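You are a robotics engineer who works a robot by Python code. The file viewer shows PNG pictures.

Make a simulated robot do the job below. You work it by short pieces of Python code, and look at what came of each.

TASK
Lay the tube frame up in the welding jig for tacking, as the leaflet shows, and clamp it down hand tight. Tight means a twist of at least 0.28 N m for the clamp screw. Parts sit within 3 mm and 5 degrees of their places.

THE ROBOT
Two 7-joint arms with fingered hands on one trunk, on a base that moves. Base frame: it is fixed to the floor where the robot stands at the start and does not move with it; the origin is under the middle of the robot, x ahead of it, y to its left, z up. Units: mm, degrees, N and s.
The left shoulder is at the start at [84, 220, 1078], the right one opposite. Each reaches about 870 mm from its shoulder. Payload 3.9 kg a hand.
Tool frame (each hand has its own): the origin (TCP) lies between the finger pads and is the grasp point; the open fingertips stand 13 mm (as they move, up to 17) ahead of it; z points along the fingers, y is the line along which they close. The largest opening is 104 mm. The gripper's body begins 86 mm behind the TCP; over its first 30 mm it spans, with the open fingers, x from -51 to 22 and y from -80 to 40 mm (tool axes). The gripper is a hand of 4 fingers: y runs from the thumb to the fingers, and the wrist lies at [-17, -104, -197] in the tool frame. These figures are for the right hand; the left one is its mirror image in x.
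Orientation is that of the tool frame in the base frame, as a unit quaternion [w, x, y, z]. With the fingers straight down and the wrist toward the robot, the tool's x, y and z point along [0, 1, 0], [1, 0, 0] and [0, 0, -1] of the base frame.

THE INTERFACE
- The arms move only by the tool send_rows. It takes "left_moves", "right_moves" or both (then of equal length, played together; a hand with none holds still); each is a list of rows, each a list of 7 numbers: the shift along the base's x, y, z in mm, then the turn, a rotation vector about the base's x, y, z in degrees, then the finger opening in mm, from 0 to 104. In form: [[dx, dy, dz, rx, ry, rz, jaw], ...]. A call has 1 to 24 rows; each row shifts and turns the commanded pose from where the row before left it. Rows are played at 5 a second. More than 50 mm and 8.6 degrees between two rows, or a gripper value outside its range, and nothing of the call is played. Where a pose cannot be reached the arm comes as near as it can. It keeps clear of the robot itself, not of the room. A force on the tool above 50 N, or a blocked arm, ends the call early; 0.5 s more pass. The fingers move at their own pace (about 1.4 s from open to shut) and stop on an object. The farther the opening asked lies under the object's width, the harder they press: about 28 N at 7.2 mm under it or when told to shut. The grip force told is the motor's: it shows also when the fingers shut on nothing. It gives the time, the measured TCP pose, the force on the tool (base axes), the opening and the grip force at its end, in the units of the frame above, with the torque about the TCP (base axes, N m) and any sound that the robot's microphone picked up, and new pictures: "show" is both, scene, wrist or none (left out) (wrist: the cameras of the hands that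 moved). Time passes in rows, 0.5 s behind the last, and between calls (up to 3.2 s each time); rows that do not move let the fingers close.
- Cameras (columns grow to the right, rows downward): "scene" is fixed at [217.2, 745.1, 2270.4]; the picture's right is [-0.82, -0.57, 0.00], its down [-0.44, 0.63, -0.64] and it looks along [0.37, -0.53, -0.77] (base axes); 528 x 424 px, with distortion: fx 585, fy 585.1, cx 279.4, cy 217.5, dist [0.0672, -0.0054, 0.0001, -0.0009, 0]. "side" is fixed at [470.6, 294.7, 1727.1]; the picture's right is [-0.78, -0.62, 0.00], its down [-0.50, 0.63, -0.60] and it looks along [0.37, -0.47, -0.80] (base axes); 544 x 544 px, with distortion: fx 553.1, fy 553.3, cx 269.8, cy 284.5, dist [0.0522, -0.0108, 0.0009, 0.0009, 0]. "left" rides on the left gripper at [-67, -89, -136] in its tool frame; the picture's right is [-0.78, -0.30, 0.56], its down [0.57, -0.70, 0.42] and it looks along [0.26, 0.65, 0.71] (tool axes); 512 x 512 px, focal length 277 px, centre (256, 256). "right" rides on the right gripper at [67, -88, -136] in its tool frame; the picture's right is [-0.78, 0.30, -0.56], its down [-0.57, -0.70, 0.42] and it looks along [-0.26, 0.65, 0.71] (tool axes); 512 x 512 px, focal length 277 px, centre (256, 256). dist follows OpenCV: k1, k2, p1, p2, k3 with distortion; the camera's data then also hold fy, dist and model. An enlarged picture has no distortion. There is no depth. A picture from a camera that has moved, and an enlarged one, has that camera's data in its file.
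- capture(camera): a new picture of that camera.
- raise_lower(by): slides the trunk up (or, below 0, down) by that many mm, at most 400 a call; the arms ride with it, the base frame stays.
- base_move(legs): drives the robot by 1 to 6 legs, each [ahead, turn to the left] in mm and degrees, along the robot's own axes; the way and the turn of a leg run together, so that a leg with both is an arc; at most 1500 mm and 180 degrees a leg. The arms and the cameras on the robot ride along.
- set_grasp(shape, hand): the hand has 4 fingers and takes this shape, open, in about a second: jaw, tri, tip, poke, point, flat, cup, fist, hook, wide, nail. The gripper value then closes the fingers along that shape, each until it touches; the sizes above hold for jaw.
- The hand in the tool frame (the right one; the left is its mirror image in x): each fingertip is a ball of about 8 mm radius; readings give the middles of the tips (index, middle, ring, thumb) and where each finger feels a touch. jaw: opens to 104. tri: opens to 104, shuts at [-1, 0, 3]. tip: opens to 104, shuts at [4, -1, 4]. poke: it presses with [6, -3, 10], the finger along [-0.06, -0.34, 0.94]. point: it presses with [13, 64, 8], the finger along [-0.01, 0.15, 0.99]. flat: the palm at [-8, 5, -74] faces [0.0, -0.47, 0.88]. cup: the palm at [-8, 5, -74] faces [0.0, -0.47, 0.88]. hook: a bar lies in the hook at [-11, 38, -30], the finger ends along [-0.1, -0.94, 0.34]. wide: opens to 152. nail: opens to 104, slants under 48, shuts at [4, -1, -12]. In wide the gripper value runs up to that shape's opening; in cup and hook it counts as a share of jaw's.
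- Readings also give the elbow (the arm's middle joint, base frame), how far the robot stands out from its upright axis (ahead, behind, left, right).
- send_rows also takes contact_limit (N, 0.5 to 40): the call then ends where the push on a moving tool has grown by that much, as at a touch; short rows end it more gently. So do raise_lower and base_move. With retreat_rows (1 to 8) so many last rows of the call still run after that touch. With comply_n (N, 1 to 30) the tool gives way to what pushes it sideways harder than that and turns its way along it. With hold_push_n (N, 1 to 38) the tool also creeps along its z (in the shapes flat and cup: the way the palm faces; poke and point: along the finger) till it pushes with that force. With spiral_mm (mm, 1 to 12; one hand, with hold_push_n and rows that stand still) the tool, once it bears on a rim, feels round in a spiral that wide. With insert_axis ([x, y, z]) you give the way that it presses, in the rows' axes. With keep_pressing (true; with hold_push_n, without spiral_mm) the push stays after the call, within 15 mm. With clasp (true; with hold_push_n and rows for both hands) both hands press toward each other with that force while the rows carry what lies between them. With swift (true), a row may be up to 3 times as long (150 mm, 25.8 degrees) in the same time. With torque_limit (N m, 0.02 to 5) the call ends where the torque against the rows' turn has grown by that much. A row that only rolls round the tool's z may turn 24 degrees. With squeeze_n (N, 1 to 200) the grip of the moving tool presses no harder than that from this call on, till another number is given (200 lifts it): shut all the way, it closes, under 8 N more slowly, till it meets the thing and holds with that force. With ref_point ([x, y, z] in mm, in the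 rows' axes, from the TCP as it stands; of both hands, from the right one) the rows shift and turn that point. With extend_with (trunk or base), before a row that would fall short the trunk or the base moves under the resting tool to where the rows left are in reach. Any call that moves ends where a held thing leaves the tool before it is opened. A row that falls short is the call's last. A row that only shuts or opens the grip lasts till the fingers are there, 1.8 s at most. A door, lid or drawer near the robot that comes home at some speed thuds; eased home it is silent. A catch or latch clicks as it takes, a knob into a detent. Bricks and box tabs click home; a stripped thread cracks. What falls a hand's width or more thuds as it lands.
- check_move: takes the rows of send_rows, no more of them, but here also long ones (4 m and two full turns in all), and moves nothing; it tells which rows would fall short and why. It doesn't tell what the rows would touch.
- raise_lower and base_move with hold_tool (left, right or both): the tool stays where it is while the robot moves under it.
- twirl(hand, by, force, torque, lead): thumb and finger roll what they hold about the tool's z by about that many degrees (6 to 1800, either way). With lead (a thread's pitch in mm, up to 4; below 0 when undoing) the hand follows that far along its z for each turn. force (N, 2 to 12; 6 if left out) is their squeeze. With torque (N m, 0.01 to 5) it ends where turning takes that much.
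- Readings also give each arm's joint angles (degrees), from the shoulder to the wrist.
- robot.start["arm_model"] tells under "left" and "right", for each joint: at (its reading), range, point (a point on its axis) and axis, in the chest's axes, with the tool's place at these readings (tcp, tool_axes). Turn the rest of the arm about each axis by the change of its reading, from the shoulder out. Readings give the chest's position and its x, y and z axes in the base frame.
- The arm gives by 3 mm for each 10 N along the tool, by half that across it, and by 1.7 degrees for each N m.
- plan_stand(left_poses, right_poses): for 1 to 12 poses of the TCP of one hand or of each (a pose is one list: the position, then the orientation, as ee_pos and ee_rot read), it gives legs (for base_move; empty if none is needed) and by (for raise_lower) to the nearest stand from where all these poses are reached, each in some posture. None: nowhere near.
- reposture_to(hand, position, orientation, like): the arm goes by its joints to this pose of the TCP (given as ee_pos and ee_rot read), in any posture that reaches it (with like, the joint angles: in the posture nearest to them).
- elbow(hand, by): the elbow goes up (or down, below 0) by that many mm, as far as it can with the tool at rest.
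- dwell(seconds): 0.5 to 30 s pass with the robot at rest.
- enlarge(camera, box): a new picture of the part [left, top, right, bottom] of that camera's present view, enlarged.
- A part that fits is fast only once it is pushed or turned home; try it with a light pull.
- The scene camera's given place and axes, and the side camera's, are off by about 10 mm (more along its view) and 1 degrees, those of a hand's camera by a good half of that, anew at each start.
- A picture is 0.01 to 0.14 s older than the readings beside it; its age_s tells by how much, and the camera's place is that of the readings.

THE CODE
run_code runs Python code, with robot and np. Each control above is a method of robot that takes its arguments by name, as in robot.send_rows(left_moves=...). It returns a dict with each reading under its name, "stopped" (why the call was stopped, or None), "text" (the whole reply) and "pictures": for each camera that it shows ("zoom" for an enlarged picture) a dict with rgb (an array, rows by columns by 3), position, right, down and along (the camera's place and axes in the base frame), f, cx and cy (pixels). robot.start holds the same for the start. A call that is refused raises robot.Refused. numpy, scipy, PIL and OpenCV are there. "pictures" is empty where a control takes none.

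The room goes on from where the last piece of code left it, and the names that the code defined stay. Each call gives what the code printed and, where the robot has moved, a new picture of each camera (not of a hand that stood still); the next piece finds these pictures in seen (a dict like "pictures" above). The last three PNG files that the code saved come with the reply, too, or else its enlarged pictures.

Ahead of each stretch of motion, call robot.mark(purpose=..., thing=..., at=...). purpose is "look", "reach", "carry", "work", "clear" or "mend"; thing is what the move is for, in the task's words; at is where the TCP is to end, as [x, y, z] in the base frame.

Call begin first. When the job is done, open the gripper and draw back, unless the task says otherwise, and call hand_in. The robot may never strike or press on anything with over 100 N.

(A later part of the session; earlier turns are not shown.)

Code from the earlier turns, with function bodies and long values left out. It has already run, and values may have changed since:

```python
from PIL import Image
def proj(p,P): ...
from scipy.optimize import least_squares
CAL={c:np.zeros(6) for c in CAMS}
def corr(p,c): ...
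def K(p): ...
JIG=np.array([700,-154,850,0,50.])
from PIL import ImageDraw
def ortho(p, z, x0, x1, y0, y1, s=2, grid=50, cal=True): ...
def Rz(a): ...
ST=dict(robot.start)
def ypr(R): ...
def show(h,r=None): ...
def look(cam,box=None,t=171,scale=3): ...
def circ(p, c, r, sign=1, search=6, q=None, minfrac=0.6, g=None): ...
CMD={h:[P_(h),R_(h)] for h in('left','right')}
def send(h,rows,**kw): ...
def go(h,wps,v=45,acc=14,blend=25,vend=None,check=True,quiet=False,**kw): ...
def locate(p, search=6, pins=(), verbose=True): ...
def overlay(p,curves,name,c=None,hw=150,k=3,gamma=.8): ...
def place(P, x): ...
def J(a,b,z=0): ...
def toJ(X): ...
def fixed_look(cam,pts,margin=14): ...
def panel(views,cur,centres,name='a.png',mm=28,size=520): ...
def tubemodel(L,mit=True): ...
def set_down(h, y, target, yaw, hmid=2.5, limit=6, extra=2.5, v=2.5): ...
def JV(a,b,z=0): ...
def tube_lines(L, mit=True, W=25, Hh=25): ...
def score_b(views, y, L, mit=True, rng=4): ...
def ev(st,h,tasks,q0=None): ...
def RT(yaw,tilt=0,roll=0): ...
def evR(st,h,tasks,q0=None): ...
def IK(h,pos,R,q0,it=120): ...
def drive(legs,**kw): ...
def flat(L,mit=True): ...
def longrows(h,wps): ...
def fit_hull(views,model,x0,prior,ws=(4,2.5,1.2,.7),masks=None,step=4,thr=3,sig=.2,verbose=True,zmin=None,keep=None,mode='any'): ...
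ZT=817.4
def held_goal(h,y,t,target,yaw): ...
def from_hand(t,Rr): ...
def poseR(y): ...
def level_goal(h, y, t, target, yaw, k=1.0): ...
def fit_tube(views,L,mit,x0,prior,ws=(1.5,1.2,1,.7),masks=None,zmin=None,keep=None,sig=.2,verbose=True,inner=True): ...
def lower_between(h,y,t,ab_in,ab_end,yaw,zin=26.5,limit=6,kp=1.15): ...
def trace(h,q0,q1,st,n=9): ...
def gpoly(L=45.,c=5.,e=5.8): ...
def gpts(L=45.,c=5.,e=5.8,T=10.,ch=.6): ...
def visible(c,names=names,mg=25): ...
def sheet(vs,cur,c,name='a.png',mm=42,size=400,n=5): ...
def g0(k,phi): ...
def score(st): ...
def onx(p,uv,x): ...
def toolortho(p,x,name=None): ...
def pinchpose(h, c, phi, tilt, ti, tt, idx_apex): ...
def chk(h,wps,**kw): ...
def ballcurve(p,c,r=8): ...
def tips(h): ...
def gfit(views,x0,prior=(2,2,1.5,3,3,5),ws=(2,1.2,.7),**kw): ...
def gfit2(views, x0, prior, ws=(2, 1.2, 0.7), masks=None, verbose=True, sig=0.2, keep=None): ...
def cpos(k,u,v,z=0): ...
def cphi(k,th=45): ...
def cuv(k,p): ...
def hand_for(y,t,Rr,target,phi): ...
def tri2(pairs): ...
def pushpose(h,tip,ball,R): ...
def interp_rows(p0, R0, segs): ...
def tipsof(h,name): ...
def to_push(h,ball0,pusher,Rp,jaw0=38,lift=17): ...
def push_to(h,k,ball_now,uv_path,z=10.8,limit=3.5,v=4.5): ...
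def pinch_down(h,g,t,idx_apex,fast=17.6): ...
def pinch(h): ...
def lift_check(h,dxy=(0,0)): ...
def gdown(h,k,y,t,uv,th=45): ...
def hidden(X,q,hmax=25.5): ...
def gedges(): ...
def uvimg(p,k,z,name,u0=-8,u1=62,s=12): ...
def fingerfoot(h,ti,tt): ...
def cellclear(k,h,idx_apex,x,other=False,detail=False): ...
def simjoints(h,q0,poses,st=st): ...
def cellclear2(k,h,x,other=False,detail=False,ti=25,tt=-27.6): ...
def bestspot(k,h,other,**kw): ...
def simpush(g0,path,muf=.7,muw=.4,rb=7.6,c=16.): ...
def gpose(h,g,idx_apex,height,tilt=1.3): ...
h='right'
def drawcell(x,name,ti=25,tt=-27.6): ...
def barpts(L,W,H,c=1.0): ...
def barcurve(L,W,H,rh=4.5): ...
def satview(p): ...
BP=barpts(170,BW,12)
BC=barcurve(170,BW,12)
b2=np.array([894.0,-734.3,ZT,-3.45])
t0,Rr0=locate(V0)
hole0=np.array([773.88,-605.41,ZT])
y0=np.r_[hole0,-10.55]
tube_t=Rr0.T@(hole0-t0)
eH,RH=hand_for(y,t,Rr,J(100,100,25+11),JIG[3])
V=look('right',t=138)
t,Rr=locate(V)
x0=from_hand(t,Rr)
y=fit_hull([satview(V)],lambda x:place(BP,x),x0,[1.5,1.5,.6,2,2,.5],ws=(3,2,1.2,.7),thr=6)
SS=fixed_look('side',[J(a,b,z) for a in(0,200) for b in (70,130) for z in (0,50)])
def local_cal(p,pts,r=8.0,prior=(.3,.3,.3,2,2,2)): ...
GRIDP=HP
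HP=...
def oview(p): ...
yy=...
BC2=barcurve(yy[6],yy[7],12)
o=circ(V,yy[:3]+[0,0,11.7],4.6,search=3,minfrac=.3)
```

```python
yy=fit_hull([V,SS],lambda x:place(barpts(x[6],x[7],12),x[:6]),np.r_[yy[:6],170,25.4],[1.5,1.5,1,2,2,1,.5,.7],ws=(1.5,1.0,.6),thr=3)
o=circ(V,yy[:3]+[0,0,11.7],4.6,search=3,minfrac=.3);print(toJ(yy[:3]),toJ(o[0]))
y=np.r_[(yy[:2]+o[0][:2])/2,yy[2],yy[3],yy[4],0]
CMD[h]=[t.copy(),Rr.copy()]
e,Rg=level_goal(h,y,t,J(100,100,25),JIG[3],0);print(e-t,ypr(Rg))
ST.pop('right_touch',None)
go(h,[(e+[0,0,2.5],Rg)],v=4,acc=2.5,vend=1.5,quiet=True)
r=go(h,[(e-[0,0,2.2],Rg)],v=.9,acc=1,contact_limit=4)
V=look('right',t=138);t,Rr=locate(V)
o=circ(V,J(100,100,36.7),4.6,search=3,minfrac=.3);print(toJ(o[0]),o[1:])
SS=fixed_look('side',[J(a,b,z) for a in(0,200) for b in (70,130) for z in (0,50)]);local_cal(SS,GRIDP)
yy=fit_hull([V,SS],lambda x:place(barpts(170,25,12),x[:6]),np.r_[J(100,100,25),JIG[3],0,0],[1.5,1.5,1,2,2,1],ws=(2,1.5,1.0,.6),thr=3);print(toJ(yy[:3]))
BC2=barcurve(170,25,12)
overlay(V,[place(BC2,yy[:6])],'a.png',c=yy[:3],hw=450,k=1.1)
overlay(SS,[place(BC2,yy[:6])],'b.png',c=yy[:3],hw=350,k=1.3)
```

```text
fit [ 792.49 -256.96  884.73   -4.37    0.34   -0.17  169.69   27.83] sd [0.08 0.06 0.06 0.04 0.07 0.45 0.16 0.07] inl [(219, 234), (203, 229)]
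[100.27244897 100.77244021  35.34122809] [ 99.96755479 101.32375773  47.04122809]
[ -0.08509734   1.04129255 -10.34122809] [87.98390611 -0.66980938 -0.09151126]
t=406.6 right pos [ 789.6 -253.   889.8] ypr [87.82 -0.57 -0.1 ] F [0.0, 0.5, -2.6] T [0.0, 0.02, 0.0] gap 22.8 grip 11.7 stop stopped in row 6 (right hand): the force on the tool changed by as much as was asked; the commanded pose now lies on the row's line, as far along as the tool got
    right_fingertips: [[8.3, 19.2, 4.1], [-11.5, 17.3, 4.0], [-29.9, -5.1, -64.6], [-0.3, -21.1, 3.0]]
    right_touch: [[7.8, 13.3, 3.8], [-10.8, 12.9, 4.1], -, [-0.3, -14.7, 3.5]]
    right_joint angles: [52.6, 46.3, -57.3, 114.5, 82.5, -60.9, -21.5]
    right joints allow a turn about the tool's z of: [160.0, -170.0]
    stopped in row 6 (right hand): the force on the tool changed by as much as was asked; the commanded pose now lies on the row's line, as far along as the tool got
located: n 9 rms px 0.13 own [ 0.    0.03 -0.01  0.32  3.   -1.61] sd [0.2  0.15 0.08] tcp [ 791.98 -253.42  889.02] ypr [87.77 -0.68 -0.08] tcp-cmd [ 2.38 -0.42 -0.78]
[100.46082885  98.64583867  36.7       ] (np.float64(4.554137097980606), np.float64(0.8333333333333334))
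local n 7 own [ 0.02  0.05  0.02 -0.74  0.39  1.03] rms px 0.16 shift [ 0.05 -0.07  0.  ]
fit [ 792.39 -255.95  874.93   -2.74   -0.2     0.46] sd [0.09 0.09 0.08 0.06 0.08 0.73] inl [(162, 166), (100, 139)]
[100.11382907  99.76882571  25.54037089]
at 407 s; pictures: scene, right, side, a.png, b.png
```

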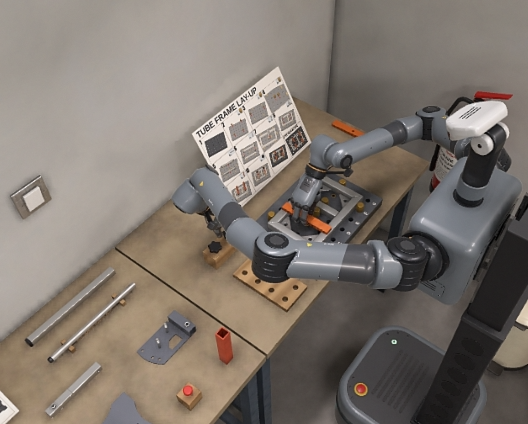

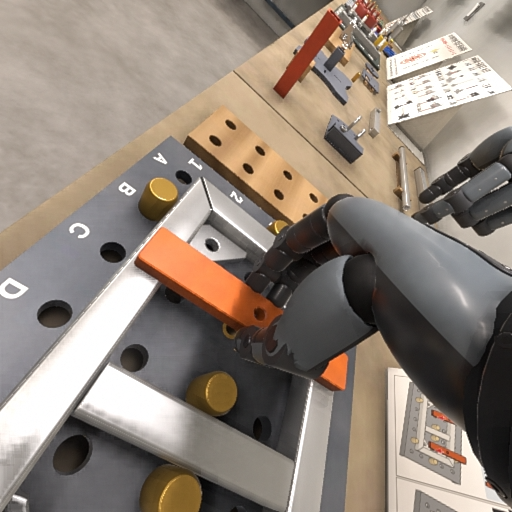

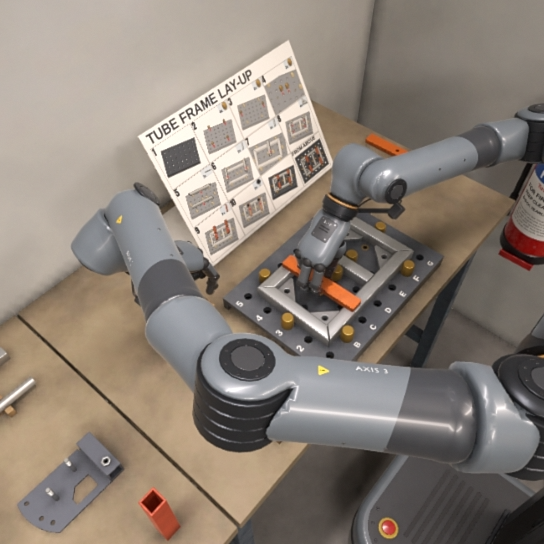

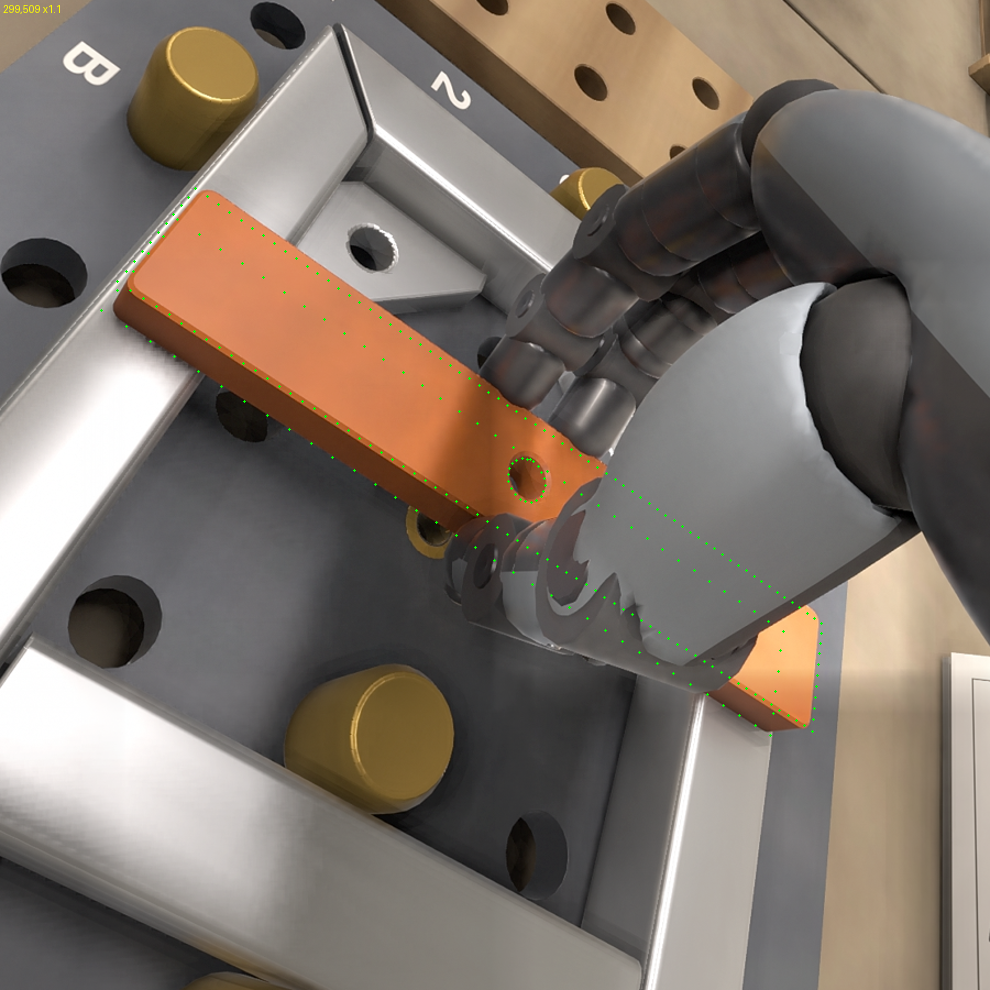

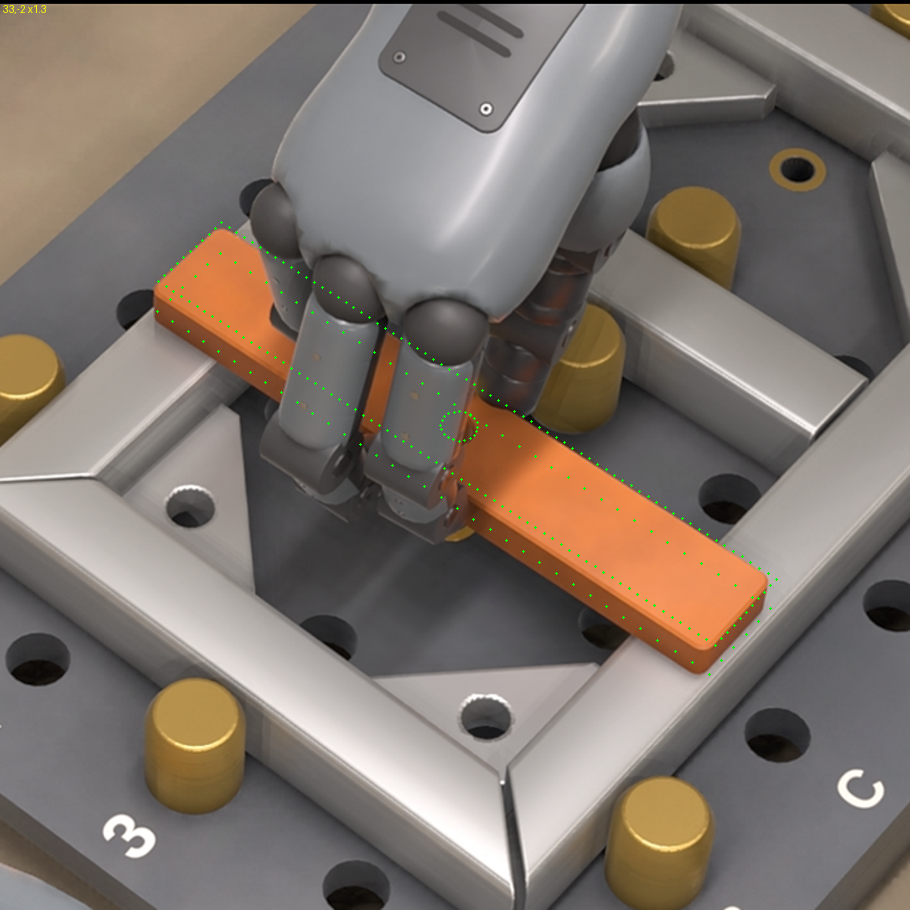

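```python
BP=barpts(169.8,27.9,12);BC=barcurve(170,28,12)
def barfit(V,SS,b,z=25):
    yy=fit_hull([V,SS],lambda x:place(BP,x[:6]),np.r_[J(100,b,z),JIG[3],0,0],[2,2,1,2,2,1],ws=(3,2,1.2,.6),thr=3)
    o=circ(V,yy[:3]+[0,0,11.6],4.6,search=3,minfrac=.3)
    print('hull',toJ(yy[:3]).round(2),'yaw-jig',round(yy[3]-JIG[3],2),'hole',None if o is None else toJ(o[0]).round(2))
    return yy,o
yy,o=barfit(V,SS,100)
d=J(100,100,0)-J(*((toJ(yy[:3])+toJ(o[0]))/2)[:2],0);print(d)
ST.pop('right_touch',None)
r=send(h,[[float(d[0]/2),float(d[1]/2),0,0,0,0,0]]*2);show(h,r)
V=look('right',t=138);t,Rr=locate(V)
SS=fixed_look('side',[J(a,b,z) for a in(0,200) for b in (70,130) for z in (0,50)]);local_cal(SS,GRIDP)
yy,o=barfit(V,SS,100)
overlay(V,[place(BC,yy[:6])],'a.png',c=yy[:3],hw=450,k=1.1)
```

```text
fit [ 793.01 -254.57  874.77   -2.75   -0.03    0.1 ] sd [0.07 0.06 0.05 0.04 0.05 0.45] inl [(213, 229), (203, 230)]
hull [100.66  98.36  25.37] yaw-jig 0.54 hole [100.33  98.82  36.97]
[-0.57176723 -1.37583728  0.        ]
t=407.5 right pos [ 788.6 -254.6  890.5] ypr [87.82 -0.57 -0.1 ] F [-0.7, 0.3, -3.1] T [0.01, 0.02, -0.02] gap 22.8 grip 12.3 stop None
    right_fingertips: [[8.3, 19.2, 4.1], [-11.5, 17.3, 4.0], [-29.9, -5.1, -64.6], [-0.3, -21.1, 3.0]]
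    right_touch: [[8.5, 13.4, 4.2], [-11.2, 13.8, 4.0], -, [0.2, -16.0, 3.7]]
    right_joint angles: [52.4, 46.6, -57.1, 114.7, 82.6, -60.9, -21.7]
    right joints allow a turn about the tool's z of: [160.0, -170.0]
located: n 9 rms px 0.13 own [ 0.03 -0.07 -0.17 -0.03  2.26 -1.85] sd [0.21 0.16 0.08] tcp [ 791.64 -255.21  888.99] ypr [87.76 -0.7  -0.13] tcp-cmd [ 2.61 -0.83 -0.81]
local n 5 own [-0.01  0.01  0.01 -0.13 -0.18  0.67] rms px 0.1 shift [-0.01 -0.03  0.  ]
fit [ 792.82 -256.3   874.71   -2.76   -0.02    0.14] sd [0.07 0.06 0.05 0.04 0.05 0.45] inl [(214, 229), (202, 230)]
hull [100.57 100.1   25.32] yaw-jig 0.53 hole [100.14 100.57  36.92]
at 407 s; pictures: scene, side, a.png
```

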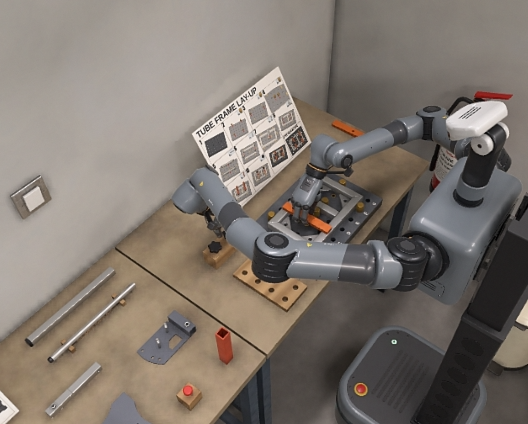

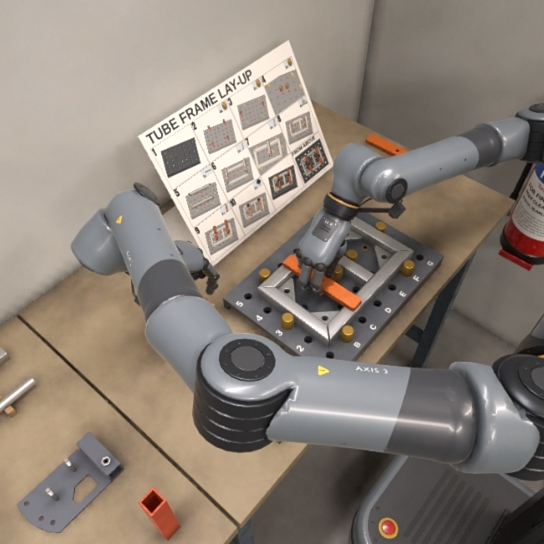

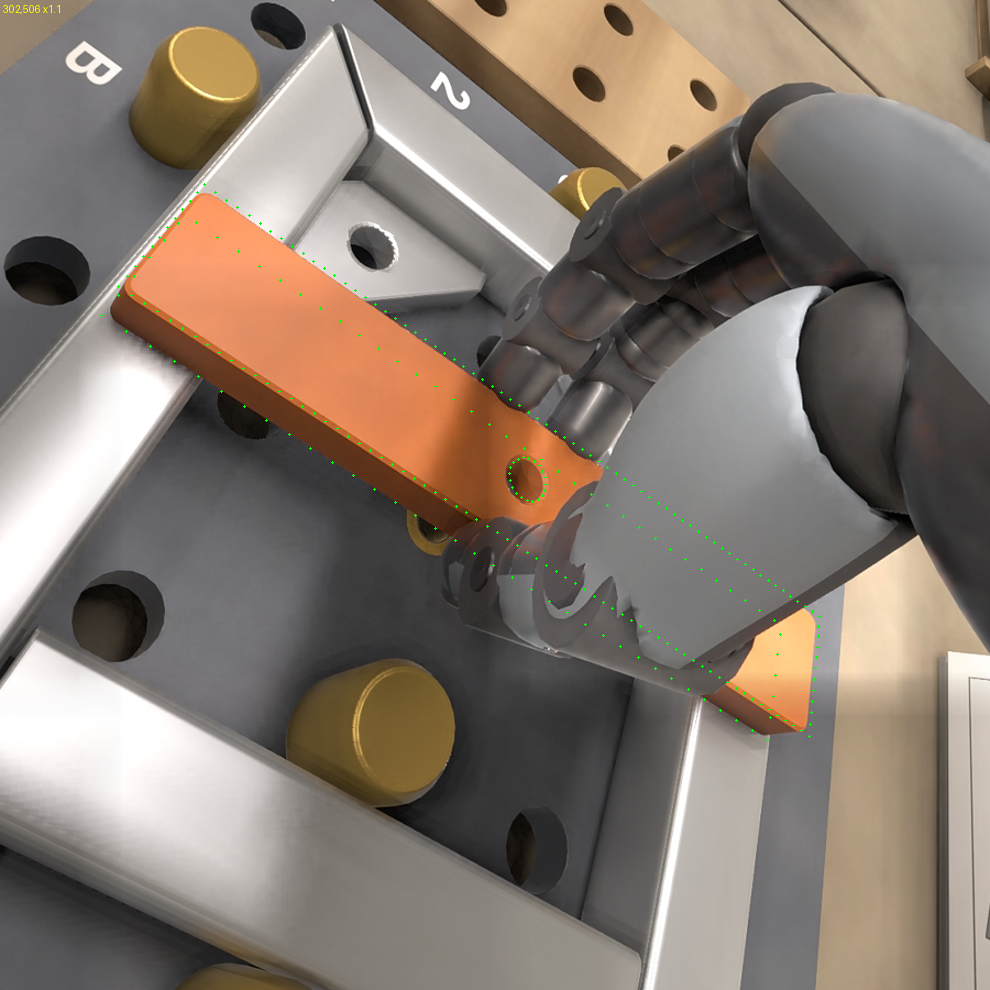

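```python
robot.mark(purpose='clear',thing='first clamp bar',at=[float(t[0]),float(t[1])-10,float(t[2])+45])
ST.pop('right_touch',None)
r=send(h,[[0,0,-.6,0,0,0,0],[0,0,-.2,0,0,0,36],[0,0,0,0,0,0,36]]);show(h,r)
CMD[h]=[t+[0,0,-.8],Rr.copy()]
c=CMD[h][0]
R2b=RT(b2[3]+90,.5)
robot.mark(purpose='reach',thing='second clamp bar',at=[float(b2[0]),float(b2[1]),ZT+14.5])
r=go(h,[(c+[0,0,4],Rr,37),(c+[0,-3,32],Rr,38),(np.array([b2[0]-50,-560,922.]),R2b,38),(np.array([b2[0]-45,b2[1]+2.6,ZT+62]),R2b,38)],v=42,acc=8,vend=8,blend=22)
r=drive([[45,0]])
V=look('right',t=138)
SS=fixed_look('side',[J(a,b,z) for a in(0,200) for b in (20,280) for z in (0,50)]);local_cal(SS,GRIDP)
o=circ(SS,J(100,100,36.6),4.6,search=3,minfrac=.3);print(toJ(o[0]),o[1:])
show(h)
```

```text
t=409.0 right pos [ 789.6 -253.8  889.2] ypr [87.82 -0.57 -0.1 ] F [-0.4, 0.4, -0.1] T [-0.01, -0.02, 0.0] gap 35.7 grip 0.1 stop None
    right_fingertips: [[8.9, 25.2, 4.4], [-11.7, 25.9, 4.0], [-29.7, -7.3, -54.6], [0.0, -27.5, 3.0]]
    right_joint angles: [52.4, 46.4, -57.3, 114.6, 82.4, -60.8, -21.6]
    right joints allow a turn about the tool's z of: [160.0, -170.0]
t=413.1 right pos [ 846.7 -731.1  879.9] ypr [86.68 -0.34  0.12] F [-0.1, 0.8, 0.4] T [-0.03, -0.03, 0.0] gap 37.5 grip 0.0 stop None
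    right_fingertips: [[8.9, 26.4, 3.9], [-11.7, 25.9, 4.0], [-30.3, -7.4, -53.7], [0.6, -28.3, 3.0]]
    right_joint angles: [44.1, 67.0, -35.3, 60.5, 112.7, -92.1, -91.9]
    right joints allow a turn about the tool's z of: [70.0, -90.0]
base [357.7, -257.4, -3.3] [357.8, -255.1, 1171.6] None
local n 9 own [ 0.01  0.02 -0.01 -0.38  0.27  0.57] rms px 0.09 shift [0.06 0.01 0.  ]
[100.20374455  99.7878601   36.6       ] (np.float64(4.544668548825762), np.float64(1.0))
t=414.6 right pos [ 893.4 -734.5  878.6] ypr [86.68 -0.34  0.24] F [0.4, 0.4, 0.2] T [0.04, 0.0, 0.04] gap 37.5 grip 0.0 stop None
at 415 s; pictures: scene, right, left, side, 4472_zoom.png, 4473_zoom.png, 4474_zoom.png
```

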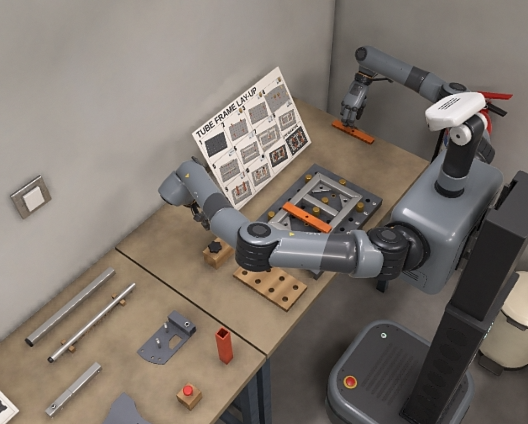

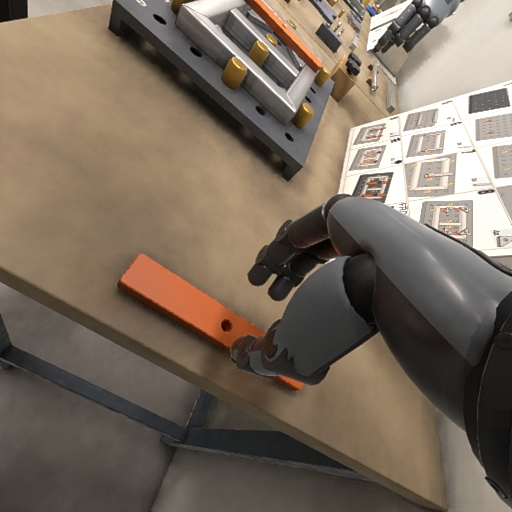

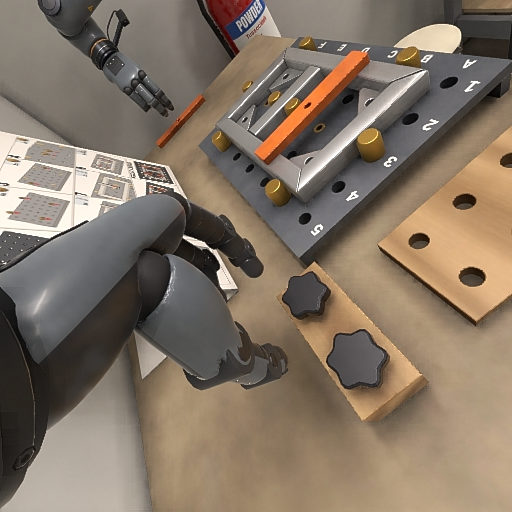

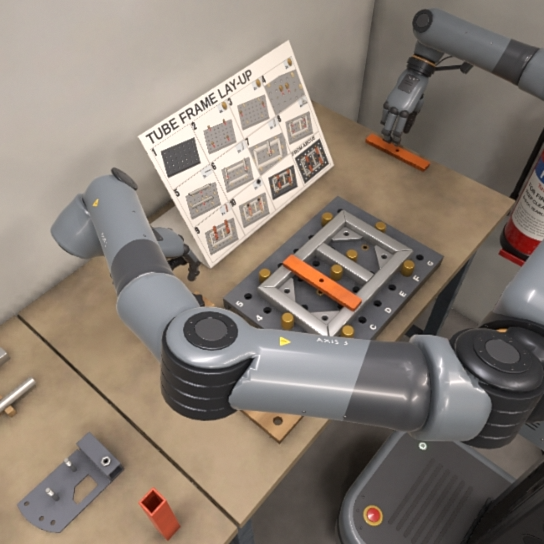

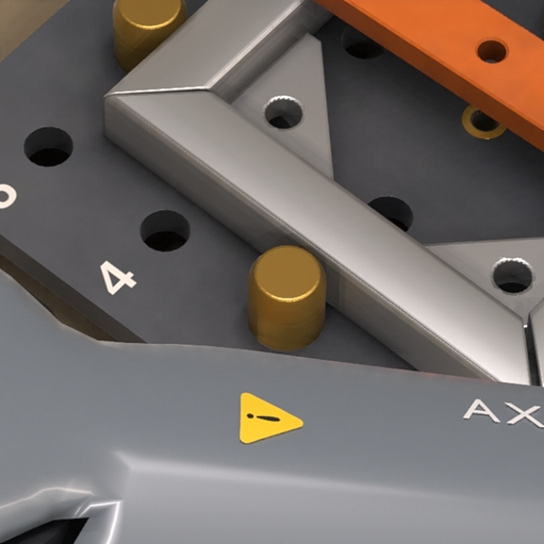

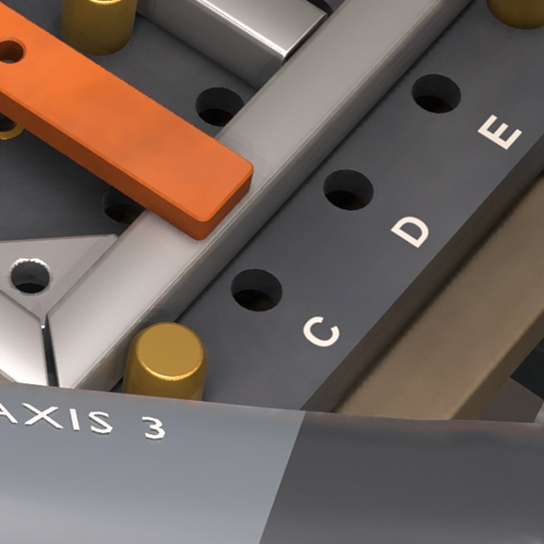

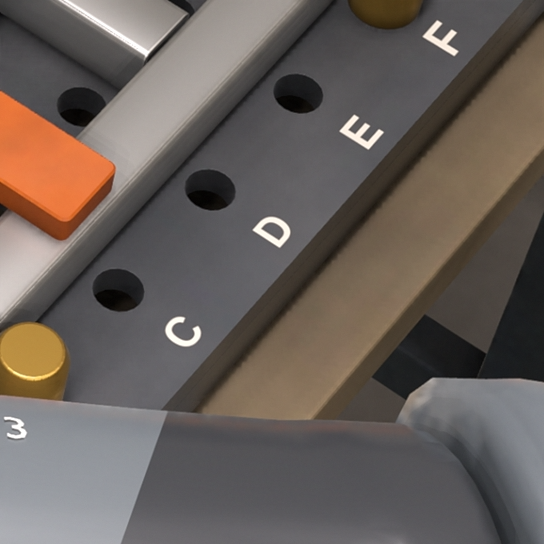

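```python
st=(357.7,-255.1,-3.3,100.6)
t,Rr=locate(V);RB3=V
SB2=fixed_look('side',[[800,-705,ZT],[800,-745,ZT+12],[985,-775,ZT+12],[985,-710,ZT]],margin=20);SB2['own']=SS['own']
for vs in ([V],[SB2],[V,SB2]): bb=fit_hull(vs,lambda x:place(BP,x),b2,[3,3,.1,3],ws=(4,2.5,1.2,.7),thr=3)
o=circ(V,b2[:3]+[0,0,11.5],4.6,search=4,minfrac=.3);print(o)
o2=circ(SB2,b2[:3]+[0,0,11.5],4.6,search=4,minfrac=.3);print(o2)
ims=[ortho(p,z,790,1000,-800,-690,s=4.5,grid=20) for p,z in ((V,ZT),(V,ZT+12),(SB2,ZT))]
W=Image.new('RGB',(sum(i.width for i in ims),ims[0].height));[W.paste(im,(i*ims[0].width,0)) for i,im in enumerate(ims)];W.save('a.png')
```

```text
located: n 4 rms px 0.06 own [-0.04 -0.02  0.   -0.31  2.48 -0.45] sd [0.53 0.51 0.47] tcp [ 895.2  -734.83  876.46] ypr [86.66 -0.45  0.12] tcp-cmd [-0.5   0.27 -1.64]
fit [ 893.71 -733.45  817.4    -3.43] sd [0.09 0.06 0.1  0.05] inl [(239, 242)]
fit [ 893.74 -733.62  817.39   -3.43] sd [0.13 0.13 0.1  0.06] inl [(208, 227)]
fit [ 893.7  -733.5   817.47   -3.43] sd [0.08 0.03 0.04 0.04] inl [(239, 240), (210, 227)]
(array([ 893.60413964, -733.7365025 ,  828.9       ]), np.float64(4.584467811172499), np.float64(0.7361111111111112))
(array([ 893.54266207, -733.06640646,  828.9       ]), np.float64(4.451895306530874), np.float64(0.9166666666666666))
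at 415 s; pictures: a.png
```

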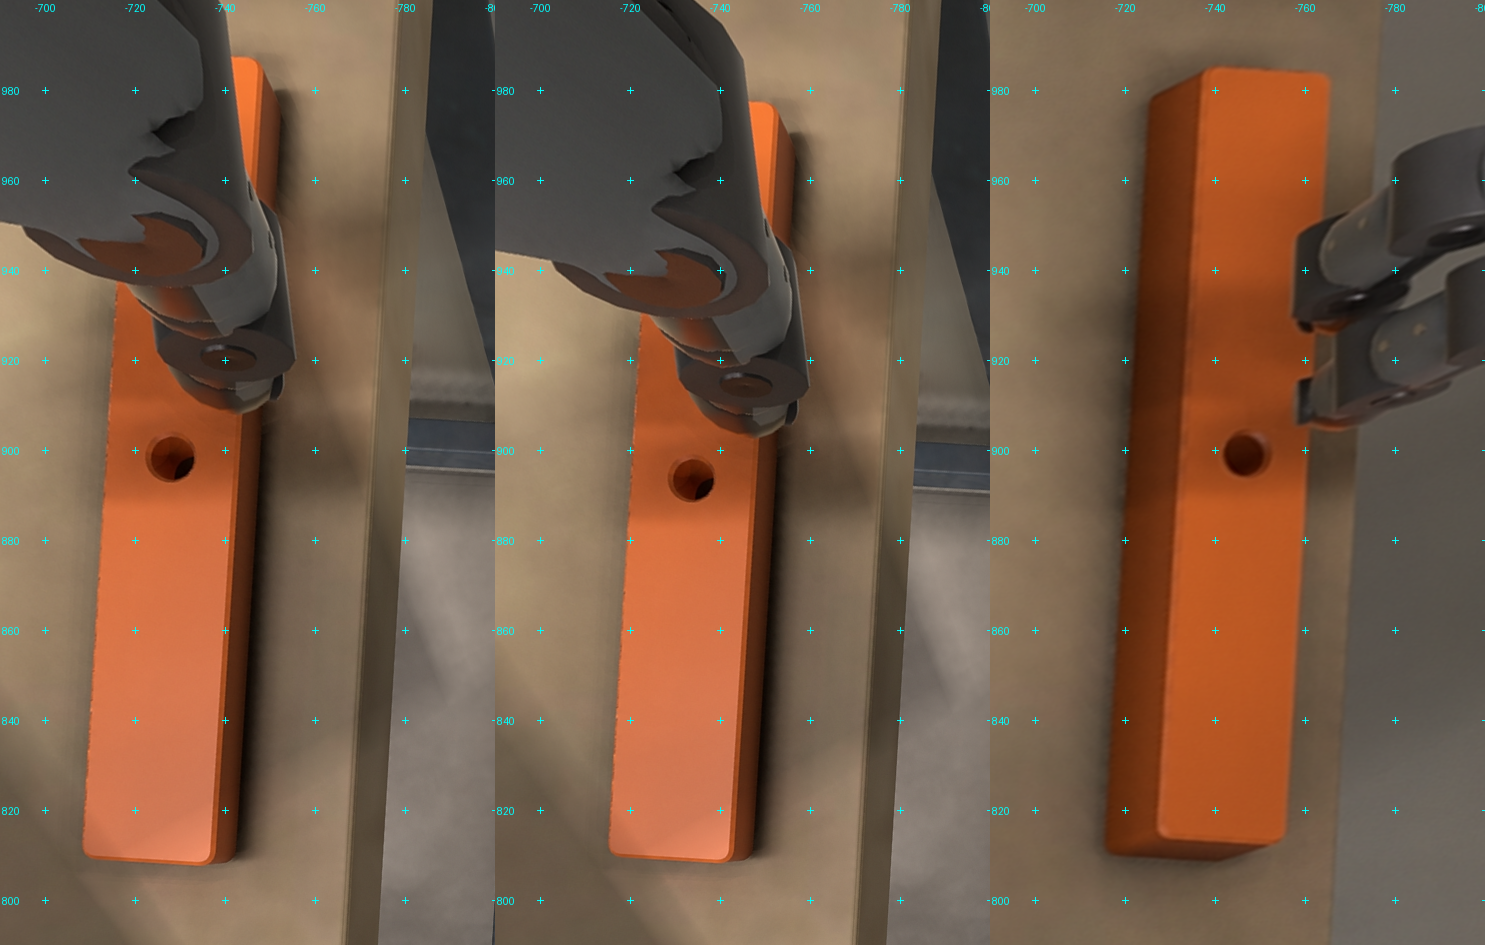

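```python
bb=np.array([893.65,-733.55,ZT,-3.43])
Rg=RT(bb[3]+90,.5);e=bb[:3]+Rg@np.array([.5,.8,0]);e[2]=ZT
CMD[h]=[t.copy(),Rr.copy()]
ST.pop('right_touch',None)
go(h,[(e+[0,0,32],Rg),(e+[0,0,17.5],)],v=9,acc=3.5,vend=2,blend=5,quiet=True)
r=go(h,[(e+[0,0,12.3],Rg)],v=.8,acc=1,contact_limit=2.5)
V=look('right',t=138);t,Rr=locate(V);print('height',t[2]-ZT)
touched=any(x is not None for x in ST.get('right_touch',[None]))
print(touched)
if touched:
    ST.pop('right_touch',None)
    r=send(h,[[0,0,0,0,0,0,0]],squeeze_n=12);show(h,r)
    V0=look('right',t=138);t0,Rr0=locate(V0)
    y0=fit_hull([V0],lambda x:place(BP,x),bb,[3,3,.1,3],ws=(4,2.5,1.2,.7),thr=3)
    print(circ(V0,y0[:3]+[0,0,11.5],4.6,search=3,minfrac=.3))
    robot.mark(purpose='carry',thing='second clamp bar',at=[float(v) for v in J(100,250,39)])
    ST.pop('right_touch',None)
    r=send(h,[[0,0,4,0,0,0,0],[0,1,7,0,0,0,0],[0,2,7,0,0,0,0]]);show(h,r)
    V=look('right',t=138);t,Rr=locate(V)
    W=Image.new('RGB',(1600,800))
    for i,p in enumerate((V0,V)): W.paste(Image.fromarray((255*(p['rgb']/255.)**.7).astype(np.uint8)).crop((350,550,1150,1350)),(800*i,0))
    d=ImageDraw.Draw(W)
    for i in range(2):
        for k in range(0,800,100): d.line([800*i+k,0,800*i+k,800],fill=(0,255,255));d.line([800*i,k,800*i+800,k],fill=(0,255,255))
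    W.save('a.png')
```

```text
t=417.9 right pos [ 890.4 -732.1  832.2] ypr [86.56 -0.23  0.12] F [0.5, -0.6, 1.1] T [-0.05, 0.01, -0.02] gap 37.6 grip 0.0 stop None
    right_fingertips: [[8.9, 26.4, 3.9], [-11.7, 25.9, 4.0], [-30.3, -7.4, -53.7], [0.6, -28.3, 3.0]]
    right_touch: [-, -, -, [3.6, -31.9, 13.2]]
    right_joint angles: [42.2, 63.0, -36.0, 56.8, 110.2, -89.3, -95.6]
    right joints allow a turn about the tool's z of: [70.0, -40.0]
located: n 3 rms px 0.13 own [-0.02  0.02 -0.02  0.34  2.09 -1.23] sd [0.51 0.51 0.51] tcp [ 891.98 -732.34  831.78] ypr [86.62 -0.29 -0.03] tcp-cmd [-1.22  0.38  2.08]
height 14.378446071440521
True
t=419.6 right pos [ 890.1 -731.6  832.3] ypr [86.68 -0.34  0.01] F [0.7, 0.6, 1.8] T [-0.01, -0.02, 0.03] gap 22.1 grip 12.3 stop None
    right_mean force: [0.26, 0.41, 1.57]
    right_fingertips: [[7.9, 17.7, 4.0], [-10.5, 17.8, 3.8], [-30.5, -7.1, -59.1], [-1.3, -20.5, 3.2]]
    right_touch: [[8.7, 12.6, 4.0], [-11.0, 12.8, 3.9], -, [0.1, -16.0, 4.2]]
    right_joint angles: [42.1, 63.1, -35.9, 57.0, 110.3, -89.3, -95.6]
    right joints allow a turn about the tool's z of: [70.0, -40.0]
located: n 3 rms px 0.13 own [-0.02  0.02 -0.01  0.38  2.11 -1.34] sd [0.51 0.51 0.52] tcp [ 891.63 -731.99  832.01] ypr [86.69 -0.3  -0.05] tcp-cmd [-1.57  0.73  2.31]
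fit [ 893.68 -733.22  817.46   -3.49] sd [0.09 0.07 0.09 0.06] inl [(228, 232)]
(array([ 893.57033487, -733.56007162,  828.96181693]), np.float64(4.534876236995285), np.float64(0.7916666666666666))
t=420.7 right pos [ 888.7 -729.7  849.2] ypr [86.56 -0.34  0.12] F [0.4, 0.1, -4.8] T [-0.02, -0.01, 0.0] gap 21.4 grip 12.0 stop None
    right_fingertips: [[7.9, 17.7, 4.0], [-10.9, 18.1, 5.0], [-29.8, -5.0, -63.7], [-0.5, -22.4, 2.7]]
    right_touch: [[9.4, 12.9, 4.3], [-11.1, 11.4, 4.3], -, [0.5, -16.0, 2.8]]
    right_joint angles: [41.7, 64.9, -34.9, 60.2, 111.0, -89.8, -93.3]
    right joints allow a turn about the tool's z of: [70.0, -90.0]
located: n 3 rms px 0.14 own [-0.03  0.03  0.    1.04  3.15 -1.44] sd [0.53 0.54 0.53] tcp [ 891.27 -729.58  847.2 ] ypr [86.62 -0.4   0.08] tcp-cmd [-1.92  0.15 -0.5 ]
at 421 s; pictures: scene, right, side, a.png
```

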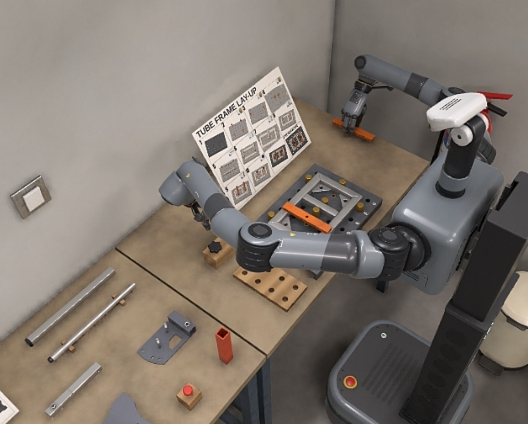

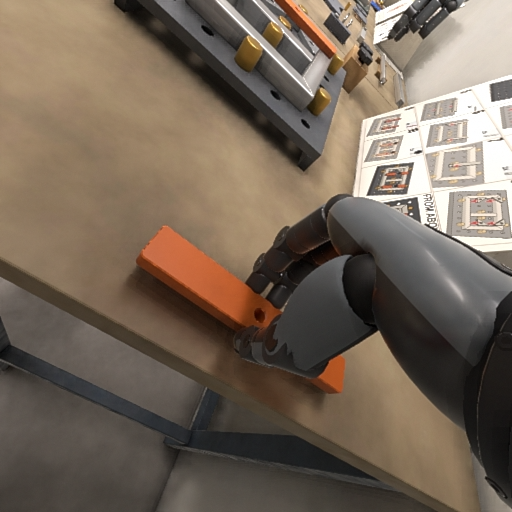

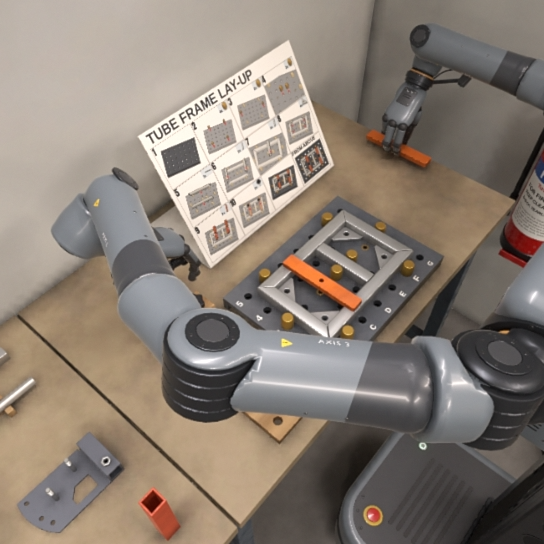

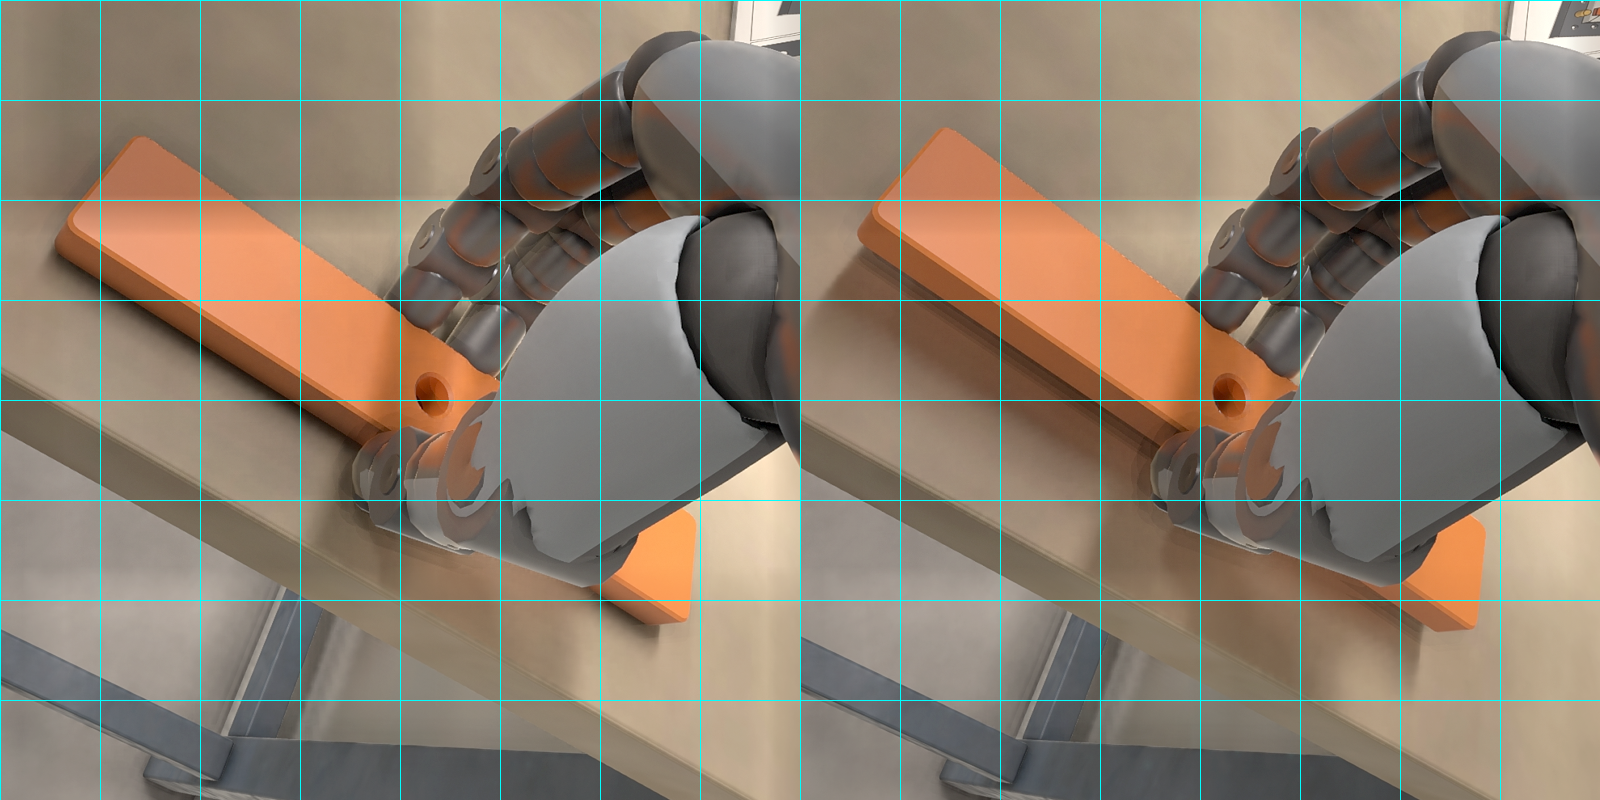

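```python
hole0=np.array([893.62,-733.4,ZT]);y0=np.r_[hole0,-3.49]
tube_t=Rr0.T@(hole0-t0);tube_R=Rr0.T@Rz(y0[3]);print(tube_t)
y=from_hand(t,Rr);CMD[h]=[t.copy(),Rr.copy()]
eH,RH=hand_for(y,t,Rr,J(100,250,25+11),JIG[3]+.6)
ST.pop('right_touch',None)
r=go(h,[(np.r_[t[0]-28,t[1]+60,eH[2]+8],),(eH+[10,-45,8],RH),(eH,)],v=38,acc=8,vend=5,blend=32)
V=look('right',t=138);t,Rr=locate(V);x0=from_hand(t,Rr);print(x0,toJ(x0[:3]))
SS=fixed_look('side',[J(a,b,z) for a in(0,200) for b in (150,300) for z in (0,50)]);local_cal(SS,GRIDP)
yy=fit_hull([V,SS],lambda x:place(BP,x[:6]),x0,[2,2,1,2,2,1],ws=(3,2,1.2,.6),thr=3)
o=circ(V,yy[:3]+[0,0,11.4],4.6,search=3,minfrac=.3);print(toJ(yy[:3]),toJ(o[0]))
overlay(V,[place(BC,yy)],'a.png',c=yy[:3],hw=450,k=1.1)
overlay(SS,[place(BC,yy)],'b.png',c=yy[:3],hw=350,k=1.3)
```

```text
[-2.05152142 -1.37197388 14.60597104]
t=424.4 right pos [ 781.9 -403.8  901.9] ypr [87.71 -0.11  0.  ] F [-0.5, -0.2, -3.8] T [0.01, 0.01, -0.04] gap 20.8 grip 11.7 stop None
    right_fingertips: [[7.9, 17.7, 4.0], [-10.9, 18.1, 5.0], [-29.5, -4.8, -63.7], [-1.5, -22.2, 3.1]]
    right_touch: [[7.9, 12.6, 4.5], [-11.3, 12.2, 4.7], -, [-1.6, -16.0, 3.9]]
    right_joint angles: [34.7, 73.3, -40.4, 130.2, 98.3, -60.8, -36.5]
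    right joints allow a turn about the tool's z of: [140.0, -170.0]
located: n 8 rms px 0.1 own [ 0.05  0.01 -0.03  0.73  2.45 -1.26] sd [0.27 0.17 0.08] tcp [ 783.1  -403.97  900.74] ypr [87.61 -0.27 -0.13] tcp-cmd [1.42 0.59 0.73]
[ 785.12565672 -405.36064898  886.13618646   -2.56963482   -0.07227973   -0.03284946] [101.44053448 249.35478079  36.74524419]
local n 5 own [ 0.01 -0.01 -0.02  0.33  0.26  0.4 ] rms px 0.11 shift [-0.03 -0.03  0.  ]
fit [ 785.15 -405.75  885.63   -2.54    2.09   -0.46] sd [0.06 0.06 0.05 0.04 0.05 0.37] inl [(210, 226), (207, 221)]
[101.48595753 249.74647215  36.23825052] [101.61559462 249.99107106  47.63825052]
at 424 s; pictures: scene, right, side, a.png, b.png
```

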